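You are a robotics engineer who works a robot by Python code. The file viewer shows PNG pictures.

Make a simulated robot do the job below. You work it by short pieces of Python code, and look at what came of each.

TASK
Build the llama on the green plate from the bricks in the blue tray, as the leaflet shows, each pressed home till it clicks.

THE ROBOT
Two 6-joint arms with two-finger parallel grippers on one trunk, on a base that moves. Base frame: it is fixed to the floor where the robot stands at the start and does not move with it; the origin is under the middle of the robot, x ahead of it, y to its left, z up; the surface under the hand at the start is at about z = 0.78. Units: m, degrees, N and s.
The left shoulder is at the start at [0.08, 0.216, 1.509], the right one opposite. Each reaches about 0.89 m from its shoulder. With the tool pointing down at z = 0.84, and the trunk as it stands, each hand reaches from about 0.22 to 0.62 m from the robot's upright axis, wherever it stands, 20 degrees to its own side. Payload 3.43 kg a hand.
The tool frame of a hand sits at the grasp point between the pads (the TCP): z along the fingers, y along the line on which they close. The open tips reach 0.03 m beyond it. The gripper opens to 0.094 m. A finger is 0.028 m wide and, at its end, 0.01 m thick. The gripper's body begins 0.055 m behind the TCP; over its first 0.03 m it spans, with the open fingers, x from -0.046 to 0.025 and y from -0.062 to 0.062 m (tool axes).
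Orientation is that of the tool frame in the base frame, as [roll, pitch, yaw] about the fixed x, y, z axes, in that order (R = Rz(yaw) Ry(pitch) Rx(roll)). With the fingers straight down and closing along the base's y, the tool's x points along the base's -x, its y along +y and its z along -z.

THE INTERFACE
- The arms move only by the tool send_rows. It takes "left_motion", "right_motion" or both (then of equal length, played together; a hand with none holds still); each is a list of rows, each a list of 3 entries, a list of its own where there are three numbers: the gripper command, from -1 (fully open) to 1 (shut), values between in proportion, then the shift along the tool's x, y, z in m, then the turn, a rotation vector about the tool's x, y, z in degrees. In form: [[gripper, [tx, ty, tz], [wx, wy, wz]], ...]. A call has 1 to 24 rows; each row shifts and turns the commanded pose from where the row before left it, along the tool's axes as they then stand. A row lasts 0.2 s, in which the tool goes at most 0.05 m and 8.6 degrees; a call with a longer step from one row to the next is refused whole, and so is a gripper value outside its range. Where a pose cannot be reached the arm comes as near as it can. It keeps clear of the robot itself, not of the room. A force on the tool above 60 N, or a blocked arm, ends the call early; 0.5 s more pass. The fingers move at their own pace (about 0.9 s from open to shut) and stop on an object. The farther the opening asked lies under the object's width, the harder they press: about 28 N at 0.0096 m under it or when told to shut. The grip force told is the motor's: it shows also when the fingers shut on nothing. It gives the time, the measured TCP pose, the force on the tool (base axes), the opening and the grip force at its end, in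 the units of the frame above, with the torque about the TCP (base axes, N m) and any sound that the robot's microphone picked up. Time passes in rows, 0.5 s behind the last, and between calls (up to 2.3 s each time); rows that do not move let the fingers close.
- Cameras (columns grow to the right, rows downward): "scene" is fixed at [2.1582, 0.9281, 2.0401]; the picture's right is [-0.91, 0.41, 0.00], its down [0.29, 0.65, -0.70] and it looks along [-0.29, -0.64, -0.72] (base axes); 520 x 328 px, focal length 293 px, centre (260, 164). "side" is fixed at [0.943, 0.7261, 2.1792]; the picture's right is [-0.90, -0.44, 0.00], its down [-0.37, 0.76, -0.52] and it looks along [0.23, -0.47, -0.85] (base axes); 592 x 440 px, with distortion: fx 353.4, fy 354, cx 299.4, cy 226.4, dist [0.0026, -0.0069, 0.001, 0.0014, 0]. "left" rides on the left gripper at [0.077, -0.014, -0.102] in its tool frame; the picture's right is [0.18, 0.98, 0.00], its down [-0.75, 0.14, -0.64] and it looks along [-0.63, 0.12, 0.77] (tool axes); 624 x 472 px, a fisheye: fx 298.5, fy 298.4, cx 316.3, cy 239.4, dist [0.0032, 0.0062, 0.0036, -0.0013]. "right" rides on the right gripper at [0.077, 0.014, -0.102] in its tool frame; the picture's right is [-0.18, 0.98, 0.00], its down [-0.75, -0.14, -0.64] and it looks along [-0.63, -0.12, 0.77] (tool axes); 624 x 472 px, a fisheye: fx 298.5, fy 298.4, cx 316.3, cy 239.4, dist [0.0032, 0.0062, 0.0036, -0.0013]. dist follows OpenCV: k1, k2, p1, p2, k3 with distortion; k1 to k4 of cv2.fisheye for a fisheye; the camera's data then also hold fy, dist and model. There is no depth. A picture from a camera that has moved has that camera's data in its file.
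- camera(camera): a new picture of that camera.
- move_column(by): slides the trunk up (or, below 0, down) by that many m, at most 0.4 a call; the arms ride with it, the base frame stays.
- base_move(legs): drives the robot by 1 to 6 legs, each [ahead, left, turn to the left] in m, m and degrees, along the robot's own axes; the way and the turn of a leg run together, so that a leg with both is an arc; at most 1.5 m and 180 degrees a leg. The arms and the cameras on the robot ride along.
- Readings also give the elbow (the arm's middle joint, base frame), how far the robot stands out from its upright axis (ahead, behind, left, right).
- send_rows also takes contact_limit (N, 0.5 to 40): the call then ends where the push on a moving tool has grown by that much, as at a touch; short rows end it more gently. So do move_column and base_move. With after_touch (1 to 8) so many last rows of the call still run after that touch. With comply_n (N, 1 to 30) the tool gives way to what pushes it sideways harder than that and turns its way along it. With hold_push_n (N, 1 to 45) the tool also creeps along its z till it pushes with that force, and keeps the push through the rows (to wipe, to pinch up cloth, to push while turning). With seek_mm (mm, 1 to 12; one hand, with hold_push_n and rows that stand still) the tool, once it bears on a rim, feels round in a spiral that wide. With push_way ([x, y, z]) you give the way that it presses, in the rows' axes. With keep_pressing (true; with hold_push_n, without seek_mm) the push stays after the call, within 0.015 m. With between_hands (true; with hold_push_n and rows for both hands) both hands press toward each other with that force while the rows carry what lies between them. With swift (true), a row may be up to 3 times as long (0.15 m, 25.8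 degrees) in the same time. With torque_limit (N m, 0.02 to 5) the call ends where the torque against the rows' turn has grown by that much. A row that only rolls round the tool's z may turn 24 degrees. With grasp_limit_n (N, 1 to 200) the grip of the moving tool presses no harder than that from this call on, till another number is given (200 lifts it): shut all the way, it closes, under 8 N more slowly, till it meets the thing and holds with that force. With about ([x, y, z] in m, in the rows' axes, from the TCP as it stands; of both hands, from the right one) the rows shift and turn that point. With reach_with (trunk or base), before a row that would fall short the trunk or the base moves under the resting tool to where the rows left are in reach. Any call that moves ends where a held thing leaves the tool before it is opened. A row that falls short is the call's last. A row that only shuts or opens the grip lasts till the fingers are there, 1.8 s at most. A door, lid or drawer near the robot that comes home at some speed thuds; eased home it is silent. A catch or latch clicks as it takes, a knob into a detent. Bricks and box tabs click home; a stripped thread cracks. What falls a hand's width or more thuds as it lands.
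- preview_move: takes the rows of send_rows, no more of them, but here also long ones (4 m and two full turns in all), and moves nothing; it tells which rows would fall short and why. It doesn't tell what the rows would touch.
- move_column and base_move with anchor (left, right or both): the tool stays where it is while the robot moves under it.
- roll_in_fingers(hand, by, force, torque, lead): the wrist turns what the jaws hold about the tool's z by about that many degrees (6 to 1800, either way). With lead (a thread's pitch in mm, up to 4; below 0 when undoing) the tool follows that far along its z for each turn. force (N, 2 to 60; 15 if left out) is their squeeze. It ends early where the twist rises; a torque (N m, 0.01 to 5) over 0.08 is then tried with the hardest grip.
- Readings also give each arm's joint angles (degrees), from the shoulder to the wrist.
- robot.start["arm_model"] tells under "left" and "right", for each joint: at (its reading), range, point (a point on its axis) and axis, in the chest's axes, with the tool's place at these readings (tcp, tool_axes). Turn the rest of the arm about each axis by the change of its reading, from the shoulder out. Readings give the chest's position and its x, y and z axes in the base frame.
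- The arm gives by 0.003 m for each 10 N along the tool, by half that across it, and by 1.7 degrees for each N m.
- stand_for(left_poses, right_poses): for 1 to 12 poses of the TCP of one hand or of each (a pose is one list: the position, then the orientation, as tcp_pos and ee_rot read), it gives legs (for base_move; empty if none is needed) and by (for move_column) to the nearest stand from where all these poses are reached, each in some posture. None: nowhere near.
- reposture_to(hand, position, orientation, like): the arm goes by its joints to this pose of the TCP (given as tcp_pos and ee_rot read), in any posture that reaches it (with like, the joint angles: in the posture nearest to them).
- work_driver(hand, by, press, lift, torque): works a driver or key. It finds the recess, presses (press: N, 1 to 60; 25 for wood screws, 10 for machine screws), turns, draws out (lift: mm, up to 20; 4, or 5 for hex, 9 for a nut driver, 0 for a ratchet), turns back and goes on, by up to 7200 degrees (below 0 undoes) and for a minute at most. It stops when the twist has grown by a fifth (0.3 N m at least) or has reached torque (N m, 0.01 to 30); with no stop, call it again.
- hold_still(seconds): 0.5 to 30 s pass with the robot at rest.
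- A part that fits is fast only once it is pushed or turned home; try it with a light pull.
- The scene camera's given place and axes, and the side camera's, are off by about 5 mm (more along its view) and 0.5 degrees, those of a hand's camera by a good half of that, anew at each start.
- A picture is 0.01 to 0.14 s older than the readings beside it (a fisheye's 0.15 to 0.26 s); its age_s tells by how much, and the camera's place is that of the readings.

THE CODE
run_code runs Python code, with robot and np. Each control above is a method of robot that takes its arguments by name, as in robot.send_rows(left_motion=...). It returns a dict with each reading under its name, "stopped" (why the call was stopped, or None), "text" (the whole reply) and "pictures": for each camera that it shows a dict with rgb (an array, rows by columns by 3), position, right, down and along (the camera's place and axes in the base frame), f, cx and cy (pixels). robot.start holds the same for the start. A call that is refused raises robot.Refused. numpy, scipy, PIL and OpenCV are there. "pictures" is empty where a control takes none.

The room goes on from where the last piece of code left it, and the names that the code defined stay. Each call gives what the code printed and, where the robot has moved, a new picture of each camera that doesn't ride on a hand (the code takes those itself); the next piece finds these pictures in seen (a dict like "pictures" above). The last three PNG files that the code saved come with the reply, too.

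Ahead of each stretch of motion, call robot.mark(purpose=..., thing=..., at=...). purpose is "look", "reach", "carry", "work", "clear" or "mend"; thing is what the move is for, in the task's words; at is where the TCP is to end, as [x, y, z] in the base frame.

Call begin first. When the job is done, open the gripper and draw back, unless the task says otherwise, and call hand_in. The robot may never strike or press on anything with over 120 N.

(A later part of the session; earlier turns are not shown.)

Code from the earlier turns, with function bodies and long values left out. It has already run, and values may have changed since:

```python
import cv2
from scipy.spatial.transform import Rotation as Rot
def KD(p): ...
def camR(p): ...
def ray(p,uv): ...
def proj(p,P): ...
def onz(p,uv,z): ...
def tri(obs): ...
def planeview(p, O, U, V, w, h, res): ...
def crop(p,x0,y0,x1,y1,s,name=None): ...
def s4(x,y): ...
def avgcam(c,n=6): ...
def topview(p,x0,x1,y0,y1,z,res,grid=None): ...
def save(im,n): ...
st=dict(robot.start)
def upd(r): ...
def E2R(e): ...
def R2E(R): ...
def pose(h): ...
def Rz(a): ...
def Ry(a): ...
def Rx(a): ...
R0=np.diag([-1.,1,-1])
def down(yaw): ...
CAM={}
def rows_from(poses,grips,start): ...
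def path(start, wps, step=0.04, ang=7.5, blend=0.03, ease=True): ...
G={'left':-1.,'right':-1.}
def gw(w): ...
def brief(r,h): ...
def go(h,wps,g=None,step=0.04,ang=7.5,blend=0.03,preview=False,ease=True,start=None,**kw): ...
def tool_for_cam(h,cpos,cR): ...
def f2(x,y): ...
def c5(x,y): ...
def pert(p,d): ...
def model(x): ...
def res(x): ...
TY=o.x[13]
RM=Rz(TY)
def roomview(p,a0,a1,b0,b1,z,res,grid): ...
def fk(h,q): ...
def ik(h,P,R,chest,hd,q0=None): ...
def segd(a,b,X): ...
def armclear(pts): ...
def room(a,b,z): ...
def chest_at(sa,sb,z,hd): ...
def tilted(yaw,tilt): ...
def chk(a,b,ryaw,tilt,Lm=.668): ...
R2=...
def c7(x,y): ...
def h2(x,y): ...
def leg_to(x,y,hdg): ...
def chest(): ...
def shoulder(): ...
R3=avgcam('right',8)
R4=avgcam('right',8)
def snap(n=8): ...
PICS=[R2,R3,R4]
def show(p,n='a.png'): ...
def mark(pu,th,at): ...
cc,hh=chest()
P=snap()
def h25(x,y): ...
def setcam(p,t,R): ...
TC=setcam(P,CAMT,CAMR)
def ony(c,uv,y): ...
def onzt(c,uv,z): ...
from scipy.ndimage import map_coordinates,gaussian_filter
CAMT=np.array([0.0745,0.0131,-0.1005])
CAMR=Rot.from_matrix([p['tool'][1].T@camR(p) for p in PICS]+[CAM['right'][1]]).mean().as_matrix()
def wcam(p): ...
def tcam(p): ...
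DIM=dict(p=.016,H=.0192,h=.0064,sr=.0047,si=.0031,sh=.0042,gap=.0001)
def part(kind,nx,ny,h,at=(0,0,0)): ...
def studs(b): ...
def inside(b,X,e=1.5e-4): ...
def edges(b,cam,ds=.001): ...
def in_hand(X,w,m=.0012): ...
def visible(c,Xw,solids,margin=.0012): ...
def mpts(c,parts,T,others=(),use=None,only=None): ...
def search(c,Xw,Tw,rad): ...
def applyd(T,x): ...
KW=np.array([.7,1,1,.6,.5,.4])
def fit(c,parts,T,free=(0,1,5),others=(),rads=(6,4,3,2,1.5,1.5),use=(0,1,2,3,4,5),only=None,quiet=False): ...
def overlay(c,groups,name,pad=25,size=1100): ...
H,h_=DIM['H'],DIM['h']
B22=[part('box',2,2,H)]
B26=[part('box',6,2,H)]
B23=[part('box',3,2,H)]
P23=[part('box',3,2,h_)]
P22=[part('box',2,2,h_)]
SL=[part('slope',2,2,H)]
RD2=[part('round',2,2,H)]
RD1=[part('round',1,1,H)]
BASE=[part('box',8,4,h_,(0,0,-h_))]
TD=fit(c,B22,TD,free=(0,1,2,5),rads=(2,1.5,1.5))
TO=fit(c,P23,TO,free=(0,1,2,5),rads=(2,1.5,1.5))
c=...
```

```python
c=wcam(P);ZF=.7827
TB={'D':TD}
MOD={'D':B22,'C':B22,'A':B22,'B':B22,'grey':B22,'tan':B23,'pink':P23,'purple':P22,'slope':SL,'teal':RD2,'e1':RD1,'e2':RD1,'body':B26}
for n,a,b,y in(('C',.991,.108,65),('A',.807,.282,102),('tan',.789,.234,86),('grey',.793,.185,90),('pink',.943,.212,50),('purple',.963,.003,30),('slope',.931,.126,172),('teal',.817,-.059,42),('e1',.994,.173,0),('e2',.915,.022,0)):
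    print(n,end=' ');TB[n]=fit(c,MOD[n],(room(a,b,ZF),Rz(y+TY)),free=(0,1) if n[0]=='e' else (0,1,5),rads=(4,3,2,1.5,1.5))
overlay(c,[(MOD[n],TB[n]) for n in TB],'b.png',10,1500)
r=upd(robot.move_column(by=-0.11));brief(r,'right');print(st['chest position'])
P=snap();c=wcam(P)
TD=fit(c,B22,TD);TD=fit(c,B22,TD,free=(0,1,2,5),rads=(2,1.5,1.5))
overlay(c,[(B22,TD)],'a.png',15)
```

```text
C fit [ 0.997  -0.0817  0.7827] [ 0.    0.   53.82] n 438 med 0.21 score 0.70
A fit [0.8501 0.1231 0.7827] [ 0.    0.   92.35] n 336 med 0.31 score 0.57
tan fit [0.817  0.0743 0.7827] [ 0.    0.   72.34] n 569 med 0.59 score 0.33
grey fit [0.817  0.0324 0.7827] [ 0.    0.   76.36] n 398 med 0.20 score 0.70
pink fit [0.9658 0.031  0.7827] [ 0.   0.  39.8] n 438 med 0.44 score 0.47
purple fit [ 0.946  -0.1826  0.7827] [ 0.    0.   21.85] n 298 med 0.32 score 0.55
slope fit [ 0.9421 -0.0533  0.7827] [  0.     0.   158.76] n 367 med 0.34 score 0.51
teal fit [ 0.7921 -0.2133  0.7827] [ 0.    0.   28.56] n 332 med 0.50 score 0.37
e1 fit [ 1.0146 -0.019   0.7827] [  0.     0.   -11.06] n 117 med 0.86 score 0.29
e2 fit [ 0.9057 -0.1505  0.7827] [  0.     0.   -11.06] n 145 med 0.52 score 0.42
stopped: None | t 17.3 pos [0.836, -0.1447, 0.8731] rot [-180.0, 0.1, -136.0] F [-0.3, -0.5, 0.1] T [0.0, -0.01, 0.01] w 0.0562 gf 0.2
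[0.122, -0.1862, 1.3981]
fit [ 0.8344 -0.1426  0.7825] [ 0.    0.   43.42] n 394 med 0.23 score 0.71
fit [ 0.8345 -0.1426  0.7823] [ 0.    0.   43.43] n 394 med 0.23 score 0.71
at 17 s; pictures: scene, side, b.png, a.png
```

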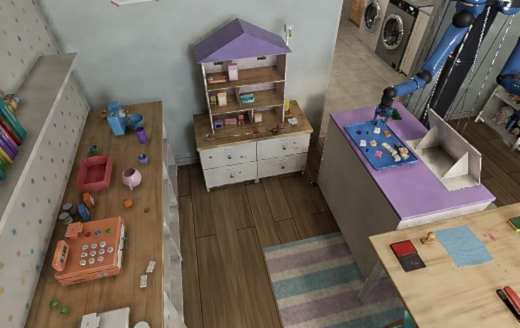

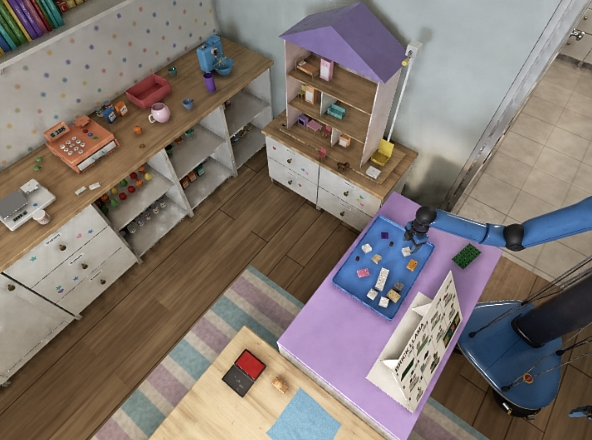

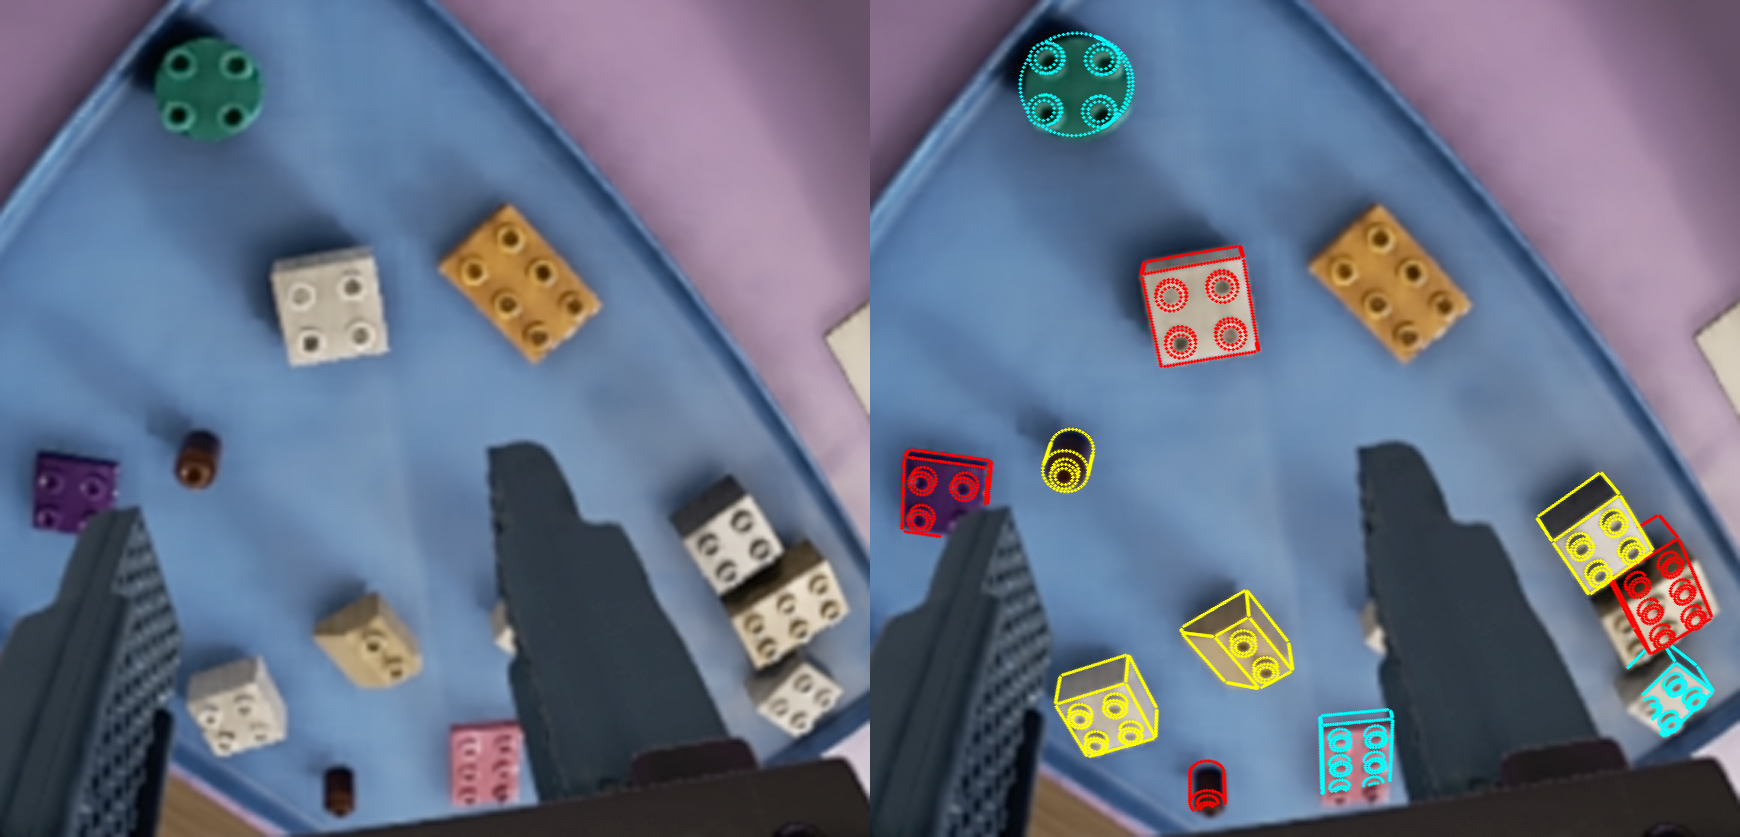

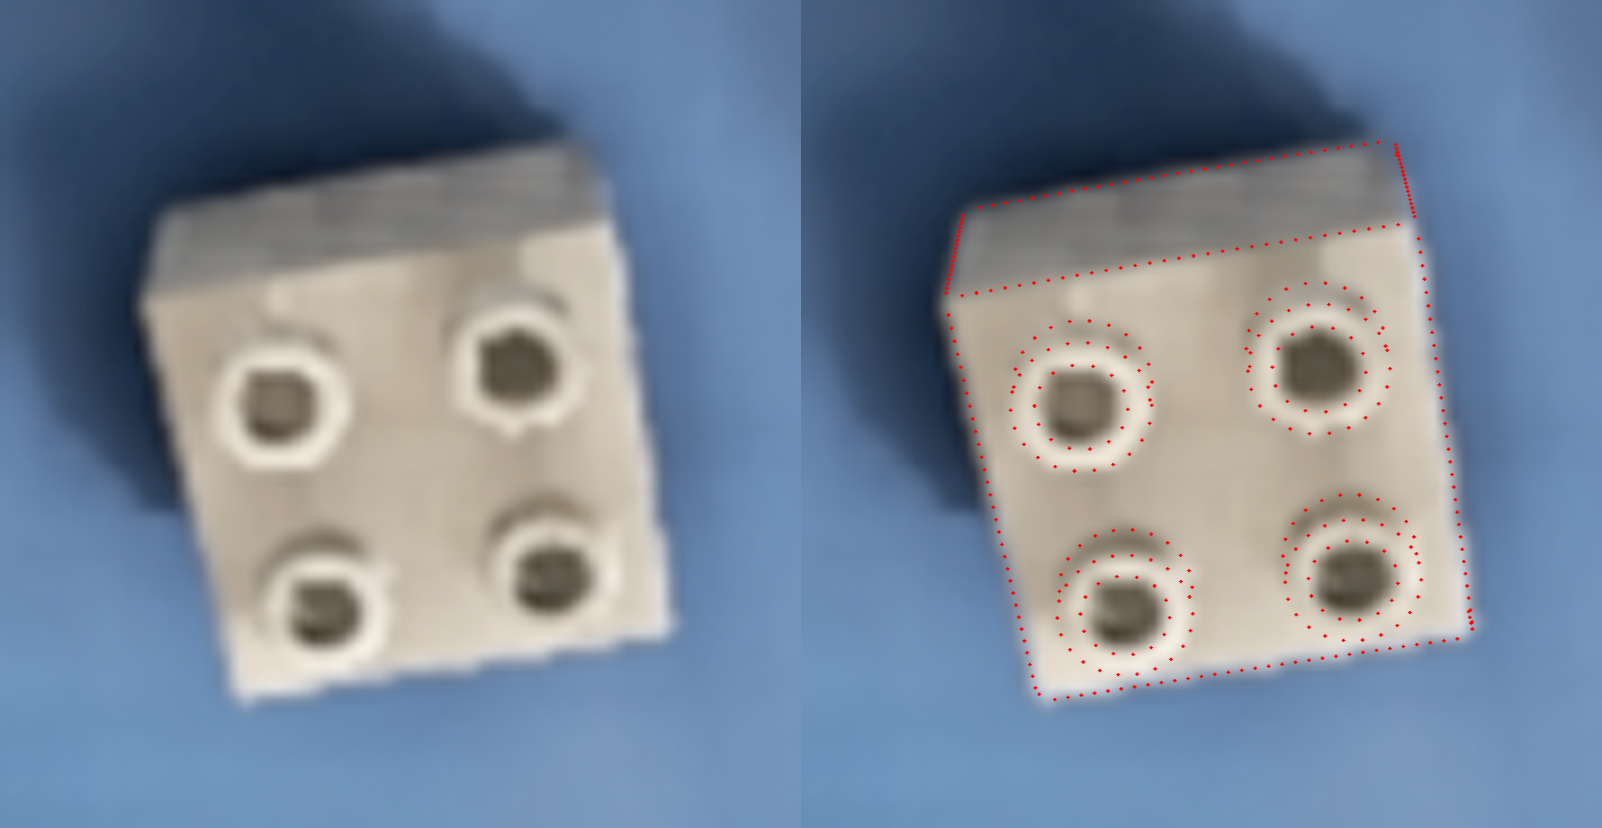

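```python
DIM['si']=.0028
def yawof(T): return np.degrees(np.arctan2(T[1][1,0],T[1][0,0]))
def grip(g,n=1,**kw):
    G['right']=g;r=upd(robot.send_rows(right_motion=[[g,[0,0,0],[0,0,0]]]*n,**kw));brief(r,'right');return r
def rel(T,tool): return tool[1].T@(T[0]-tool[0]),tool[1].T@T[1]
def comp(A,B): return A[0]+A[1]@B[0],A[1]@B[1]
def inv(A): return -A[1].T@A[0],A[1].T
def descend_grip(tgt,via=None,step=.015,**kw):
    s0=pose('right');ps=path(s0,(via or [])+[tgt],step=step,ang=4,blend=.008)
    rows=rows_from(ps,[G['right']]*len(ps),s0)+[[G['right'],[0,0,0],[0,0,0]],[1,[0,0,0],[0,0,0]]]
    r=upd(robot.send_rows(right_motion=rows,**kw));brief(r,'right')
    if not r['stopped']: G['right']=1.
    return r
tg=(TD[0]+[0,0,.038],down(yawof(TD)))
mark('reach','white 2x2 brick (front leg)',tg[0])
descend_grip(tg)
P=snap();c=wcam(P)
T=fit(c,B22,TD,rads=(3,2,1.5));T=fit(c,B22,T,free=(0,1,2,5),rads=(2,1.5,1.5));T6=fit(c,B22,T,free=range(6),rads=(1.5,1.5))
HB=rel(T,P['tool']);print(HB[0],R2E(R0@HB[1]))
overlay(c,[(B22,T)],'a.png',30)
```

```text
stopped: None | t 20.0 pos [0.8337, -0.1416, 0.819] rot [-179.9, 0.2, -136.6] F [0.6, 0.1, 0.2] T [0.0, -0.02, 0.0] w 0.0 gf 22.0
    {'left_mean force': [0.16, 0.13, 0.11], 'right_mean force': [0.27, 0.08, 0.96], "right joints allow a turn about the tool's z of": [200.0, -130.0]}
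fit [ 0.8348 -0.1425  0.7823] [ 0.    0.   44.97] n 121 med 0.28 score 0.11
fit [ 0.835  -0.1423  0.7817] [ 0.    0.   44.98] n 122 med 0.27 score 0.11
fit [ 0.8352 -0.1418  0.7821] [-1.57 -1.72 47.46] n 122 med 0.15 score 0.12
[-0.0003 -0.0013  0.0373] [0.1055 0.1972 1.5798]
at 20 s; pictures: scene, side, a.png
```

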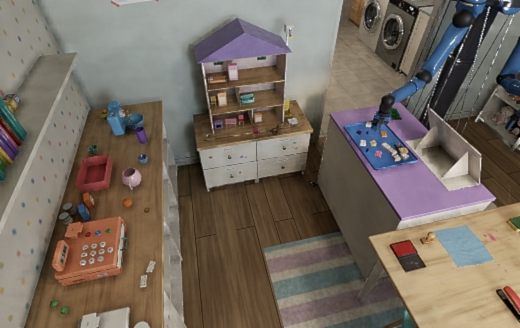

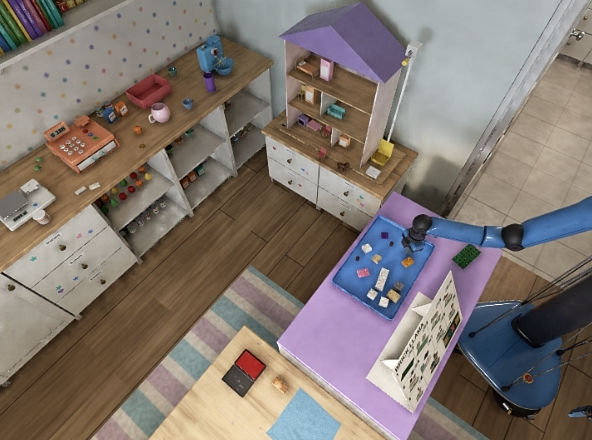

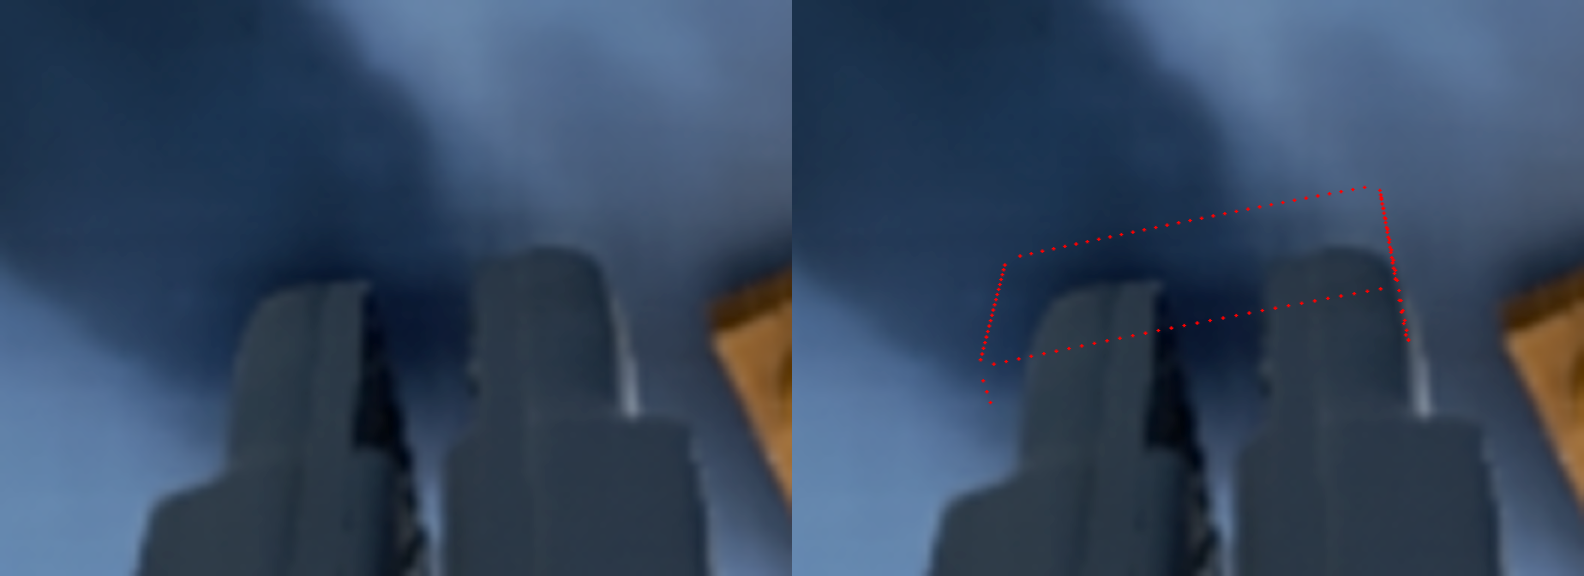

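```python
print(st['text'])
show(P,'a.png');S4=avgcam('side',6);crop(S4,320,200,460,330,8,'b.png');C4=avgcam('scene',6);crop(C4,335,85,435,180,10,'c.png')
```

```text
t: 20.0
left_tcp_pos: [0.1239, 0.269, 0.891]
left_ee_rot: [-179.6, 0.2, -119.1]
left_wrist_force: [-0.1, -0.2, -0.3]
left_mean force: [0.16, 0.13, 0.11]
left_wrist_torque: [-0.01, 0.0, -0.02]
left_width: 0.0938
left_grasp_force: 0.0
left_joint angles: [0.9, -4.9, 0.0, 112.5, 0.4, -107.4, -1.1]
left_elbow: [-0.0259, -0.0073, 1.0356]
right_tcp_pos: [0.8337, -0.1416, 0.819]
right_ee_rot: [-179.9, 0.2, -136.6]
right_wrist_force: [0.6, 0.1, 0.2]
right_mean force: [0.27, 0.08, 0.96]
right_wrist_torque: [0.0, -0.02, 0.0]
right_width: 0.0
right_grasp_force: 22.0
right_joint angles: [51.8, 22.8, 0.0, 64.1, 0.0, -86.6, -34.2]
right_elbow: [0.5209, -0.1923, 1.0792]
right joints allow a turn about the tool's z of: [200.0, -130.0]
trunk travel left (down, up): [-0.73, 0.11]
robot x, y, heading: [0.1187, -0.1855, 60.8]
stands out: [0.447, 0.382, 0.353, 0.654]
chest position: [0.1224, -0.186, 1.3981]
chest axes: [[0.4842, 0.875, -0.0003], [-0.875, 0.4842, 0.0002], [0.0003, 0.0001, 1.0]]
at 20 s; pictures: a.png, b.png, c.png
```

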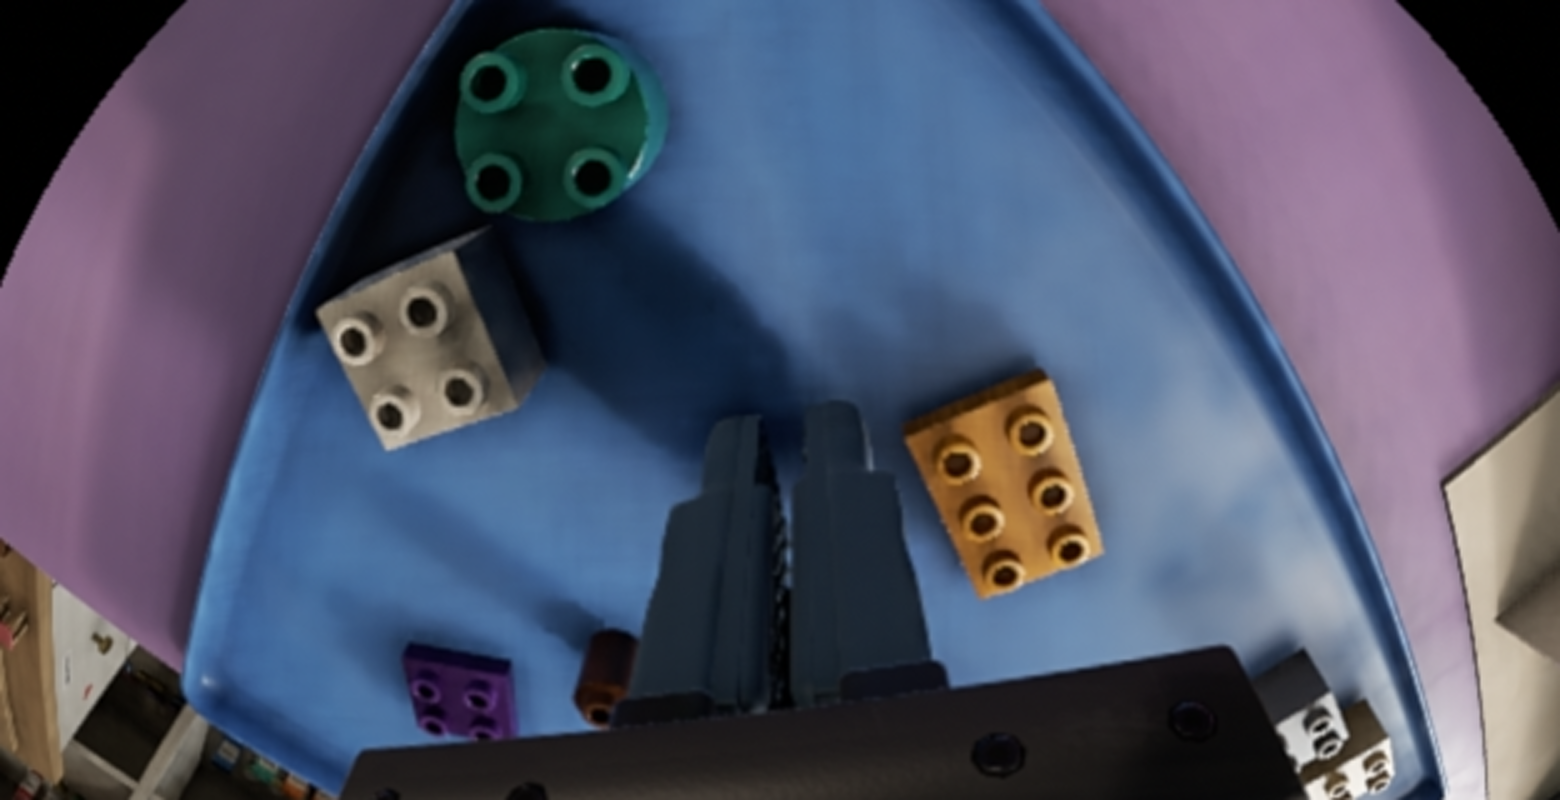

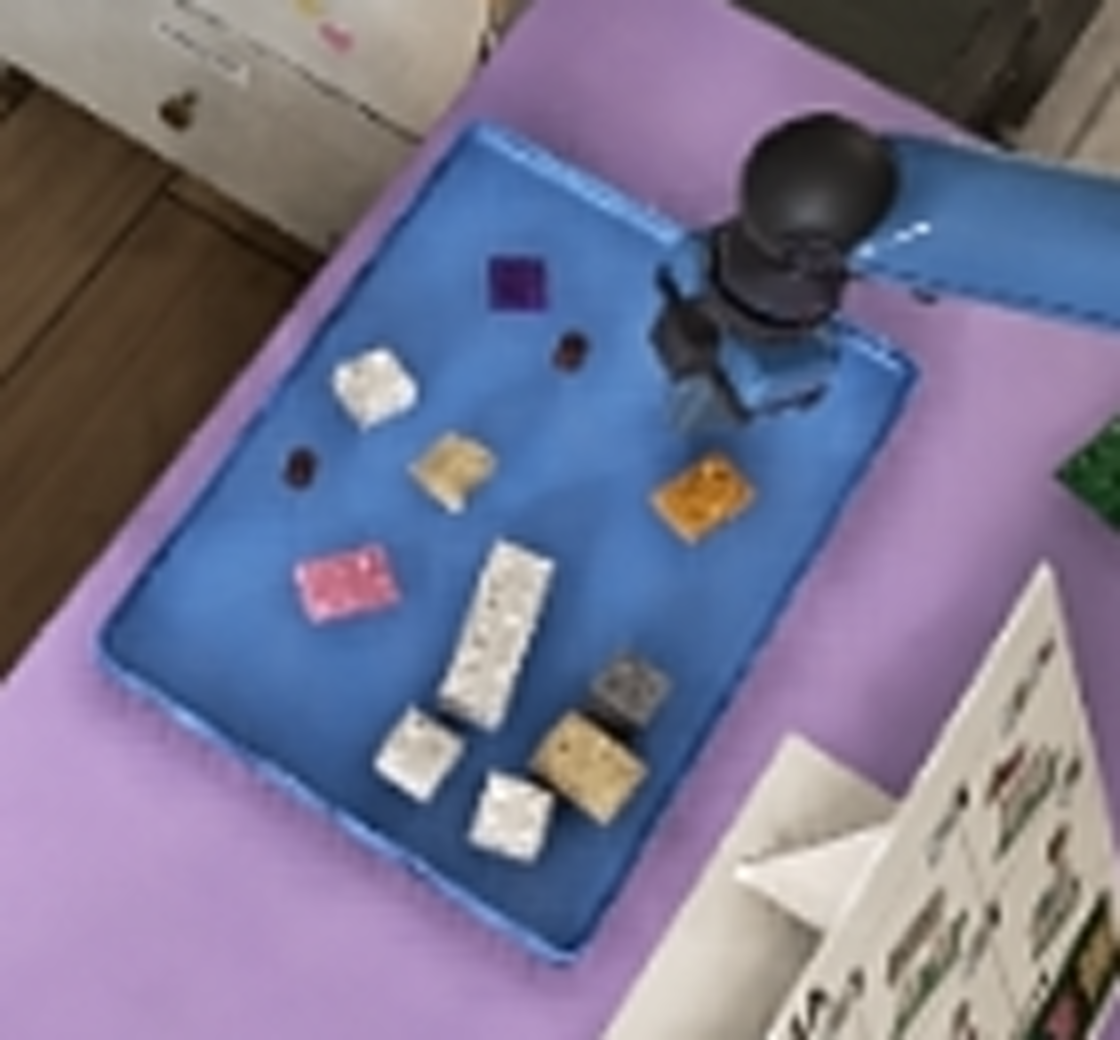

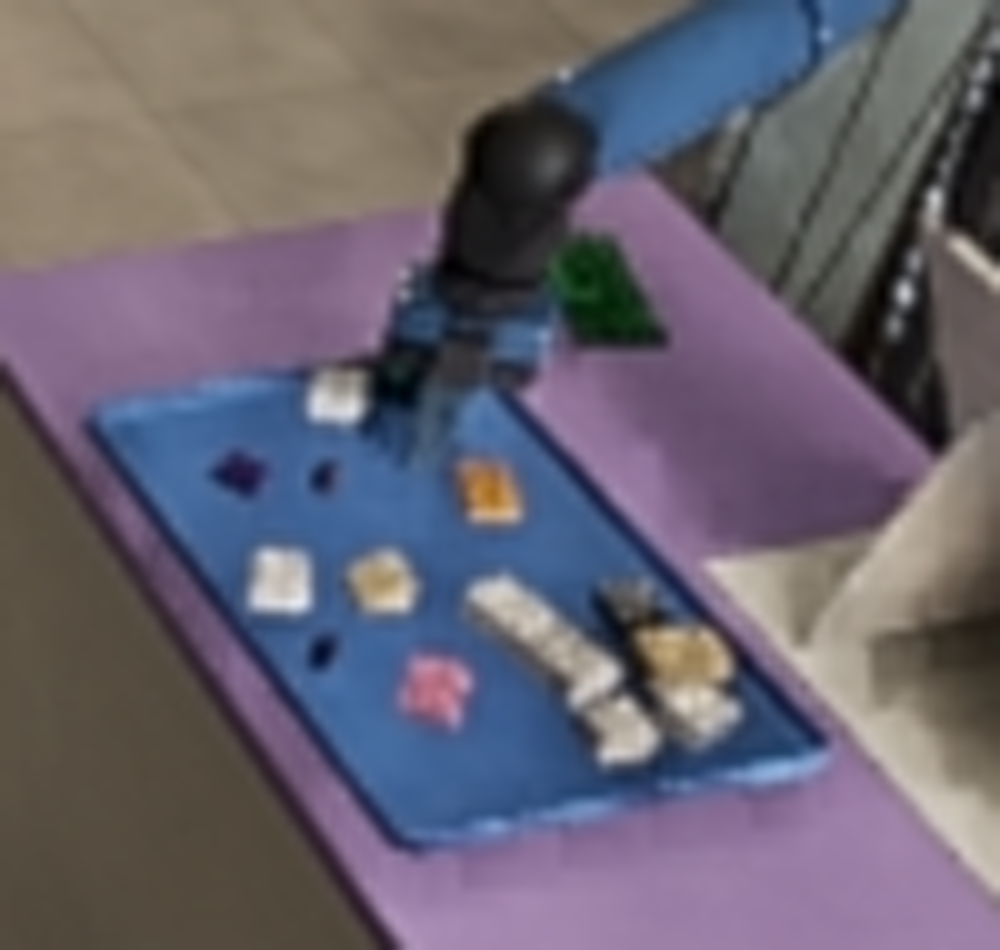

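```python
P0=PICS[3];P1=PICS[4];P=snap()
TC=tcam(P)
def onx(c,uv,x):
    d=ray(c,uv);return c['position']+d*((x-c['position'][0])/d[:,0])[:,None]
ims=[]
for p in(R4,P1,P):
    im=planeview(tcam(p),[.0128,-.07,.045],[0,1,0],[0,0,-1],.14,.09,.0002);im=(255*(im/255.)**.55).astype(np.uint8)
    for y in np.arange(-.06,.061,.01): cv2.line(im,(int(round((y+.07)/.0002)),0),(int(round((y+.07)/.0002)),12),(255,255,0),1)
    for z in np.arange(-.04,.041,.01): cv2.line(im,(0,int(round((.045-z)/.0002))),(12,int(round((.045-z)/.0002))),(255,255,0),1)
    for s in(1,-1):
        for j in range(0,450,10): cv2.circle(im,(int(round((s*p.get('w',.0939)/2+.07)/.0002)),j),1,(255,0,0),-1)
    ims.append(im)
save(np.vstack(ims),'a.png')
c=wcam(P)
print(onz(c,[h25(420,312),h25(352,342),h25(390,415),h25(458,392)],ZF+.0235))
print(onz(c,[h25(1032,434),h25(958,463),h25(1003,573),h25(1072,550)],ZF+.0107))
print('orange studs in tool frame before',(studs(P23[0])@TO[1].T+TO[0]-P['tool'][0])@P['tool'][1])
save(roomview(c,0.74,1.0,-0.12,0.14,ZF+H,0.0003,0.02),'b.png')
```

```text
[[ 0.8313 -0.2177  0.8062]
 [ 0.8426 -0.2284  0.8062]
 [ 0.8531 -0.217   0.8062]
 [ 0.8422 -0.2061  0.8062]]
[[ 0.7989 -0.1096  0.7934]
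 [ 0.8124 -0.1176  0.7934]
 [ 0.8279 -0.0912  0.7934]
 [ 0.8143 -0.0822  0.7934]]
orange studs in tool frame before [[ 0.0051  0.0473  0.0298]
 [ 0.0147  0.0601  0.0297]
 [-0.0077  0.057   0.0298]
 [ 0.0019  0.0697  0.0298]
 [-0.0205  0.0666  0.0298]
 [-0.0109  0.0794  0.0298]]
at 20 s; pictures: a.png, b.png
```

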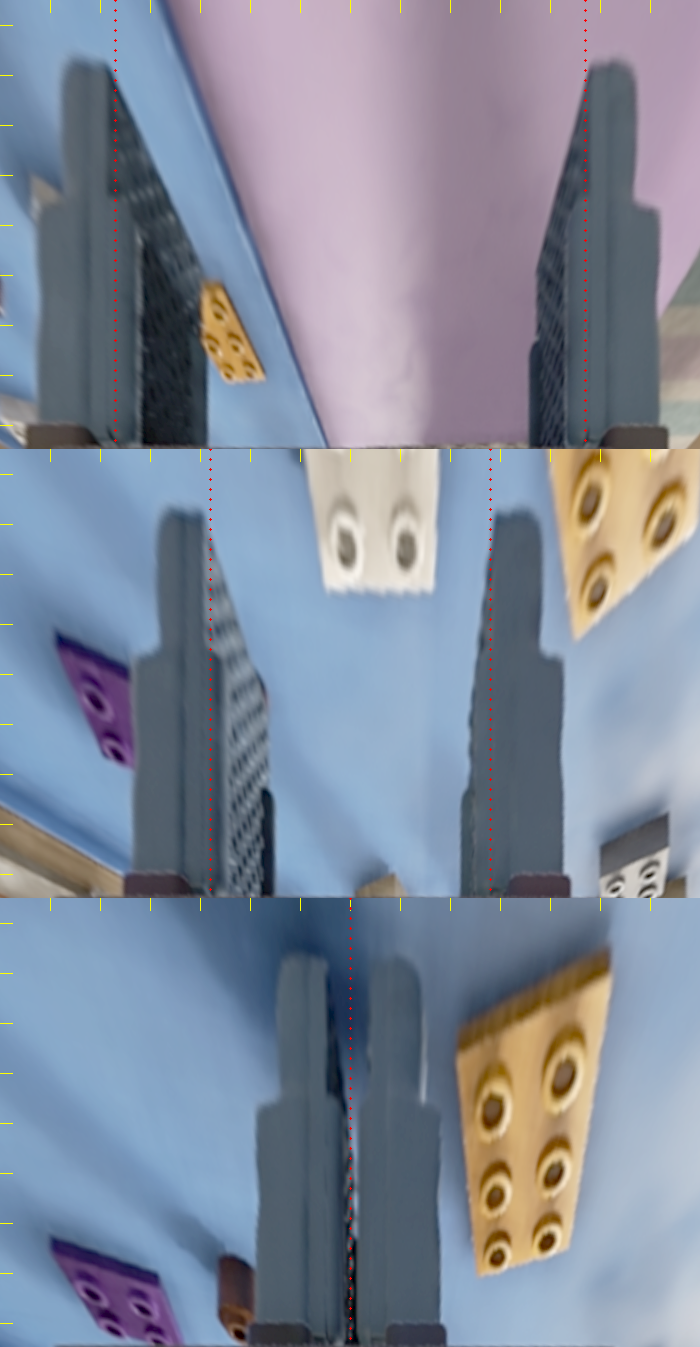

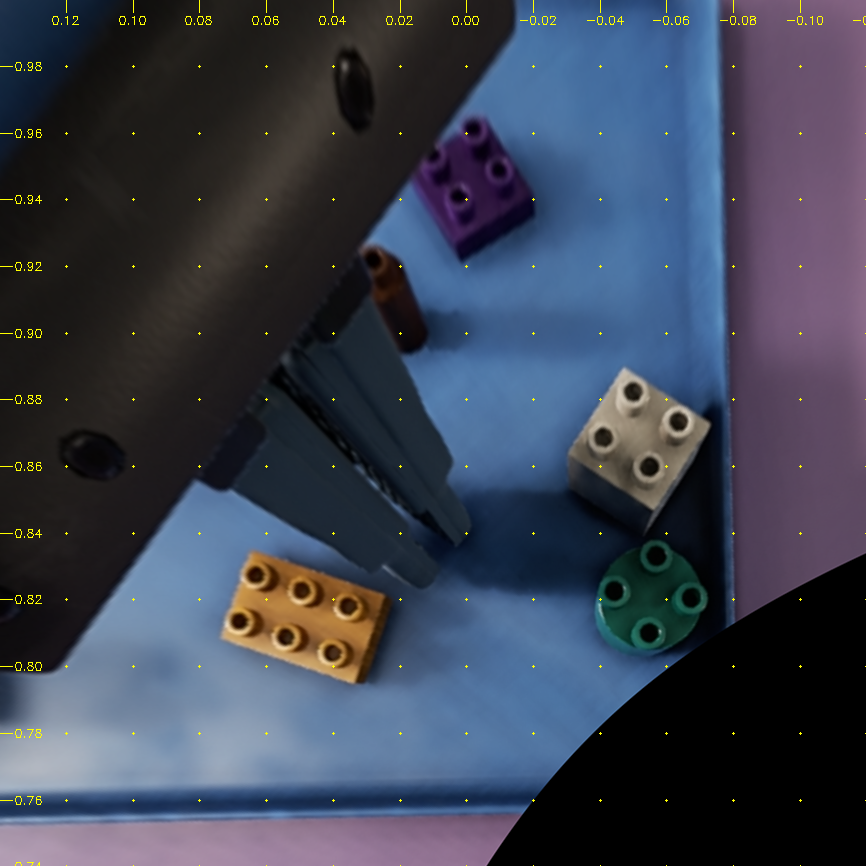

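```python
c=wcam(P)
TD=fit(c,B22,(np.array([.8423,-.2173,ZF]),Rz(46.8)),rads=(4,3,2,1.5));TD=fit(c,B22,TD,free=(0,1,2,5),rads=(2,1.5,1.5));fit(c,B22,TD,free=range(6),rads=(2,1.5,1.5))
TO=fit(c,P23,(np.array([.8134,-.1001,ZF]),Rz(60)),rads=(4,3,2,1.5));TO=fit(c,P23,TO,free=(0,1,2,5),rads=(2,1.5,1.5))
print(RM.T@TD[0])
ims=[]
for p in(R4,P0,P1,P):
    ims.append(roomview(wcam(p),0.76,0.94,-0.11,-0.01,ZF+.012,0.00025,0.02))
    print(RM.T@wcam(p)['position'])
save((255*(np.hstack(ims)/255.)**.7).astype(np.uint8),'a.png')
overlay(c,[(B22,TD),(P23,TO)],'b.png',15,1400)
```

```text
fit [ 0.8426 -0.2173  0.7827] [ 0.    0.   45.95] n 433 med 0.51 score 0.42
fit [ 0.8438 -0.2179  0.7805] [ 0.    0.   45.46] n 433 med 0.22 score 0.70
fit [ 0.8438 -0.218   0.7804] [-0.08  0.5  45.45] n 432 med 0.18 score 0.73
fit [ 0.8139 -0.0996  0.7827] [ 0.    0.   60.08] n 482 med 0.31 score 0.60
fit [ 0.8143 -0.0987  0.7811] [ 0.    0.   60.15] n 482 med 0.16 score 0.78
[ 0.87   -0.0519  0.7805]
[ 0.6608 -0.1455  1.0479]
[ 0.7936 -0.0343  1.0822]
[ 0.7947 -0.0353  0.9735]
[ 0.7911 -0.0322  0.9192]
at 20 s; pictures: a.png
```

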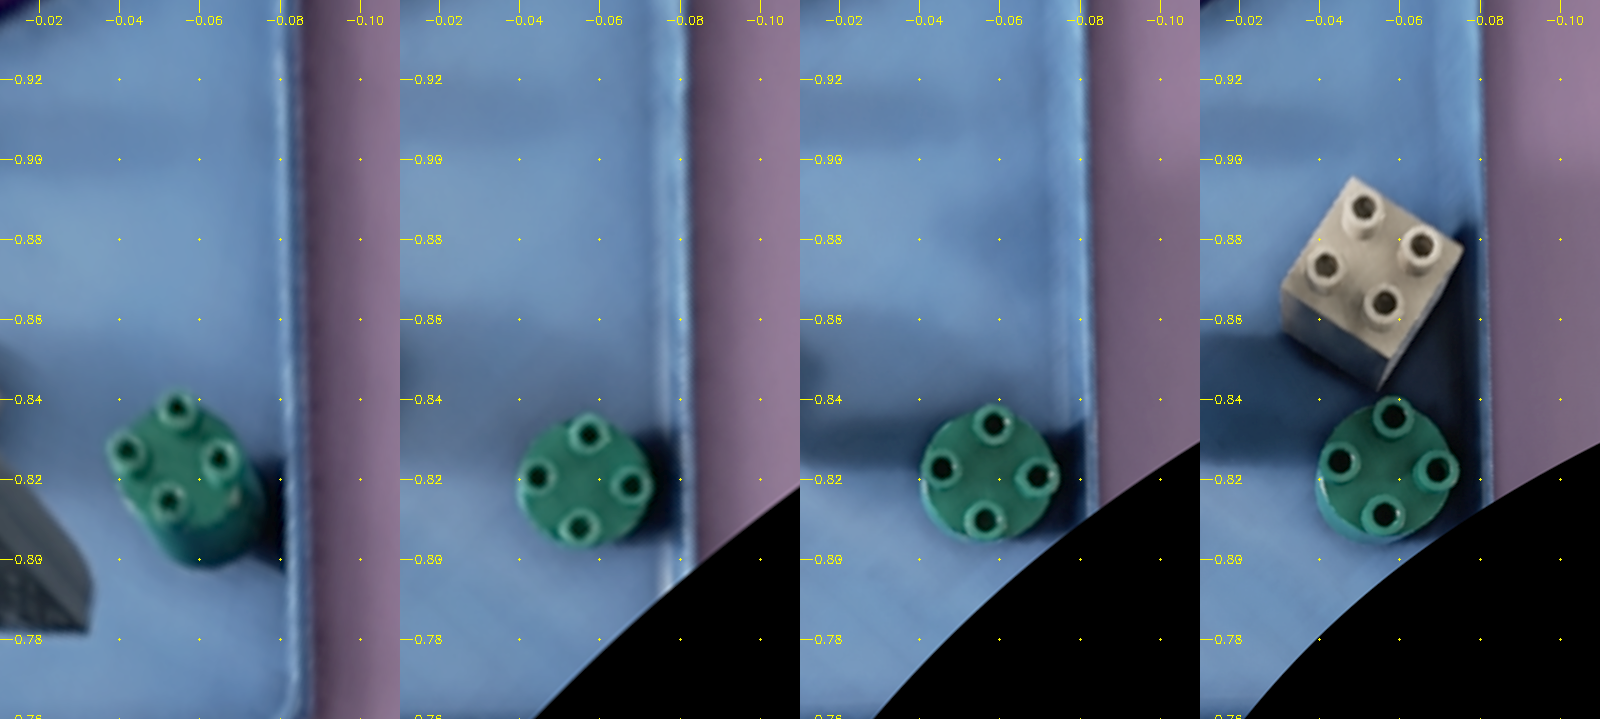

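```python
TB['D']=TD;TB['orange']=TO;MOD['orange']=P23
def go(h,wps,g=None,step=0.04,ang=7.5,blend=0.03,preview=False,ease=True,still=1,gfrom=0,**kw):
    s0=pose(h)
    ps=path(s0,[(np.array(a,float),b) for a,b in wps],step,ang,blend,ease)
    gg=G[h] if g is None else g
    rows=rows_from(ps,[G[h] if i<gfrom else gg for i in range(len(ps))],s0)+[[gg,[0,0,0],[0,0,0]]]*still
    if preview:
        idx=np.unique(np.linspace(0,len(ps)-1,min(24,len(ps))).round().astype(int)); rows=rows_from([ps[i] for i in idx],[gg]*len(idx),s0)
        r=robot.preview_move(**{h+'_motion':rows})
        cl=[armclear(ik(h,*q,*chest())[1]) for q in ps]
        print(len(ps),r['text'],'| forearm axis to leaflet %.3f'%min(cl)); return 'every row' in r['text'] and min(cl)>.06
    G[h]=gg
    for i in range(0,len(rows),24):
        r=upd(robot.send_rows(**{h+'_motion':rows[i:i+24]},**kw))
        if r['stopped']: break
    brief(r,h); return r
Rg=down(yawof(TD));p0,Rn=pose('right')
tg=TD[0]-Rg[:,0]*.008+[0,0,.038]
mark('mend','white 2x2 brick (front leg)',tg)
go('right',[(p0+[0,0,.034],Rn),(tg+[0,0,.034],Rg)],g=gw(.044),step=.025,blend=.015,gfrom=1)
P=snap();c=wcam(P);show(P,'b.png')
TD=fit(c,B22,TD);TD=fit(c,B22,TD,free=(0,1,2,5),rads=(2,1.5,1.5))
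print(rel(TD,P['tool'])[0])
def footprint(c,tool,w,z,name,half=.07,res=.00015):
    a,b,_=RM.T@(tool[0]+tool[1][:,2]*.03);im=roomview(c,a-half,a+half,b-half,b+half,z,res,.02);im=(255*(im/255.)**.7).astype(np.uint8)
    for s in(1,-1):
        X=np.array([[x,s*y,0.03] for x,y in((-.014,w/2),(.014,w/2),(.014,w/2+.011),(-.014,w/2+.011))])@tool[1].T+tool[0]
        X=X+tool[1][:,2]*((z-X[:,2])/tool[1][2,2])[:,None];X=X@RM
        cv2.polylines(im,[np.c_[(b+half-X[:,1])/res,(a+half-X[:,0])/res].round().astype(np.int32)],True,(255,0,0),1)
    save(im,name)
Rg=down(yawof(TD));tg=(TD[0]-Rg[:,0]*.008+[0,0,.038],Rg)
footprint(c,tg,.044,TD[0][2]+.012,'a.png')
```

```text
stopped: None | t 21.6 pos [0.8493, -0.2132, 0.8523] rot [179.8, -0.2, -134.7] F [0.0, 0.1, 0.1] T [0.03, 0.02, -0.02] w 0.0436 gf 0.1
    {"right joints allow a turn about the tool's z of": [210.0, -120.0]}
fit [ 0.8431 -0.2185  0.7805] [ 0.    0.   46.19] n 393 med 0.24 score 0.69
fit [ 0.8429 -0.2186  0.7811] [ 0.    0.   46.16] n 393 med 0.22 score 0.71
[0.0081 0.0005 0.0712]
at 22 s; pictures: scene, side, b.png, a.png
```

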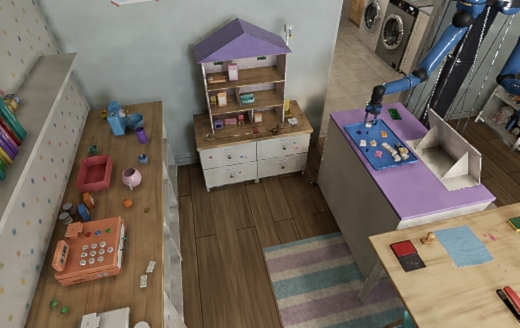

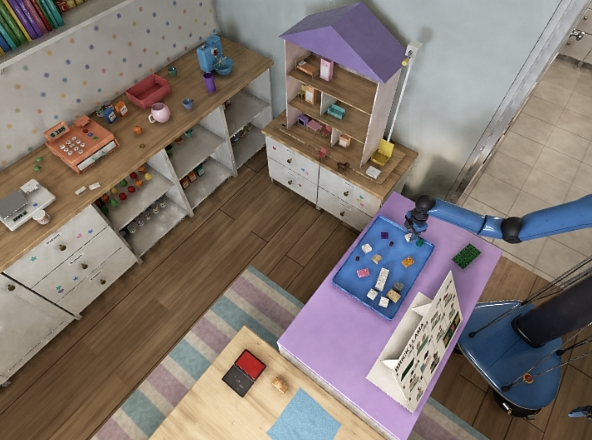

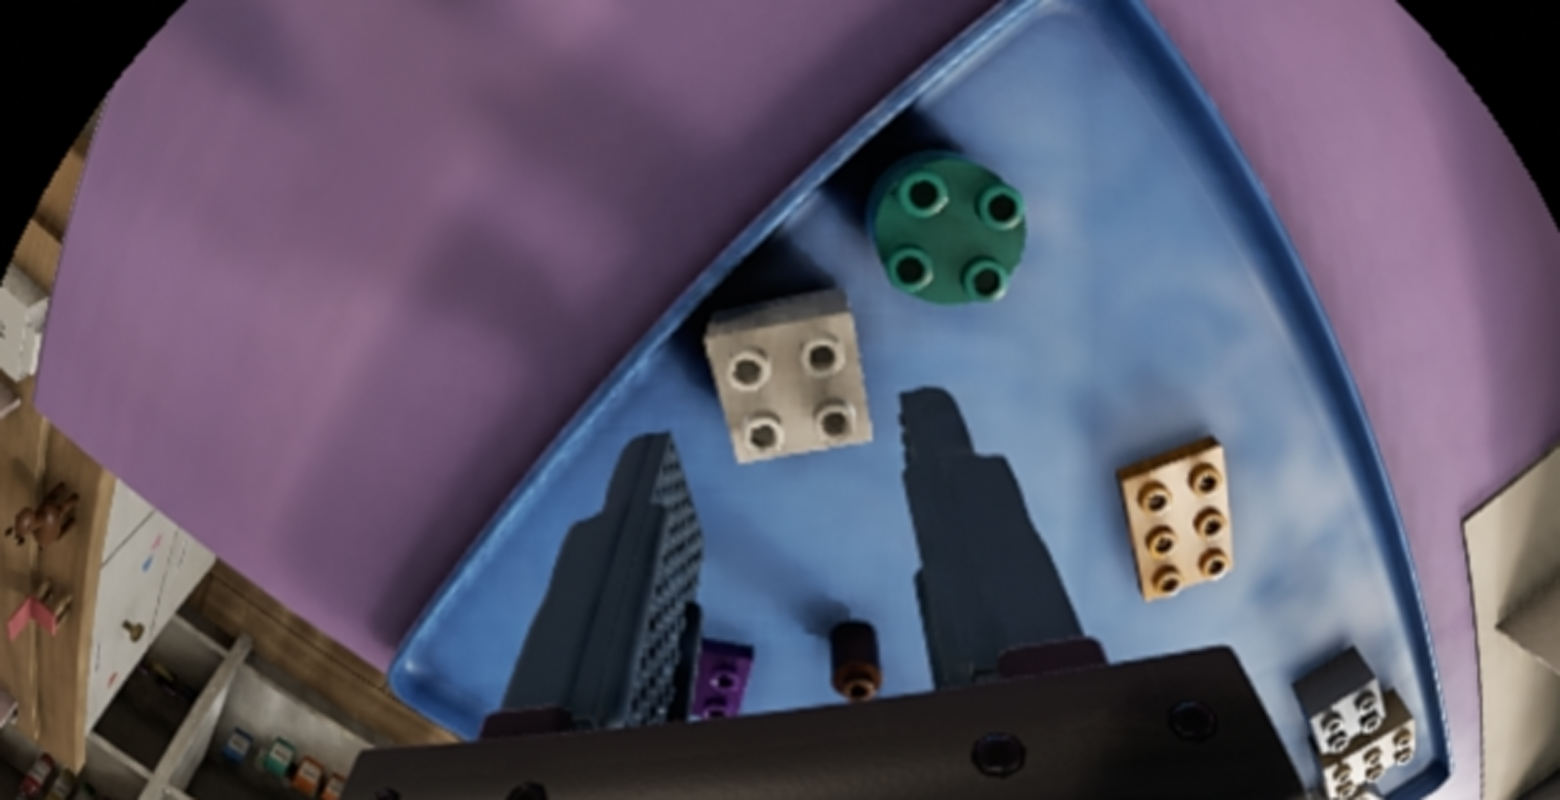

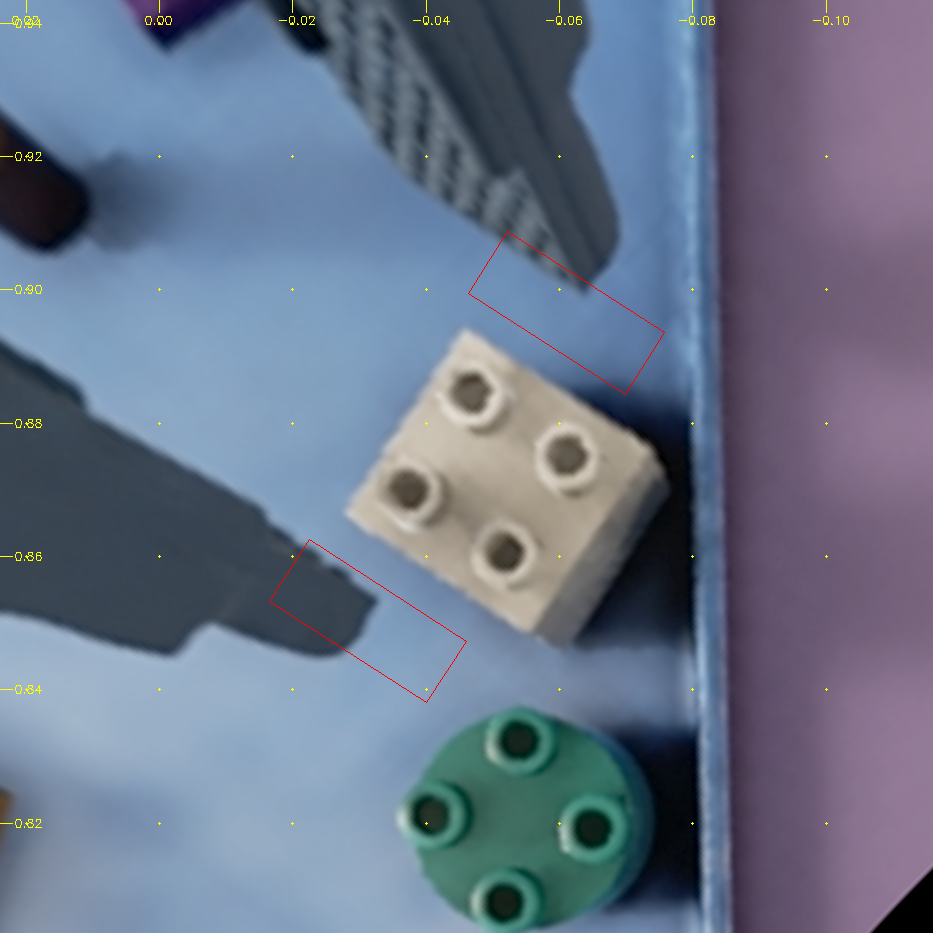

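```python
r=go('right',[tg],step=.012,contact_limit=4)
P=snap();c=wcam(P);show(P,'b.png')
T=fit(c,B22,TD,rads=(3,2,1.5));T=fit(c,B22,T,free=(0,1,2,5),rads=(2,1.5,1.5));print(rel(T,P['tool'])[0])
```

```text
stopped: None | t 23.4 pos [0.8482, -0.2127, 0.818] rot [-179.7, -0.1, -133.8] F [-0.1, -0.2, -0.3] T [0.01, 0.03, -0.01] w 0.0436 gf 0.1
    {"right joints allow a turn about the tool's z of": [210.0, -120.0]}
fit [ 0.8414 -0.2186  0.7811] [ 0.    0.   45.95] n 389 med 0.49 score 0.42
fit [ 0.8421 -0.2181  0.7794] [ 0.    0.   45.81] n 389 med 0.23 score 0.65
[0.008  0.0009 0.0386]
at 23 s; pictures: scene, side, b.png
```

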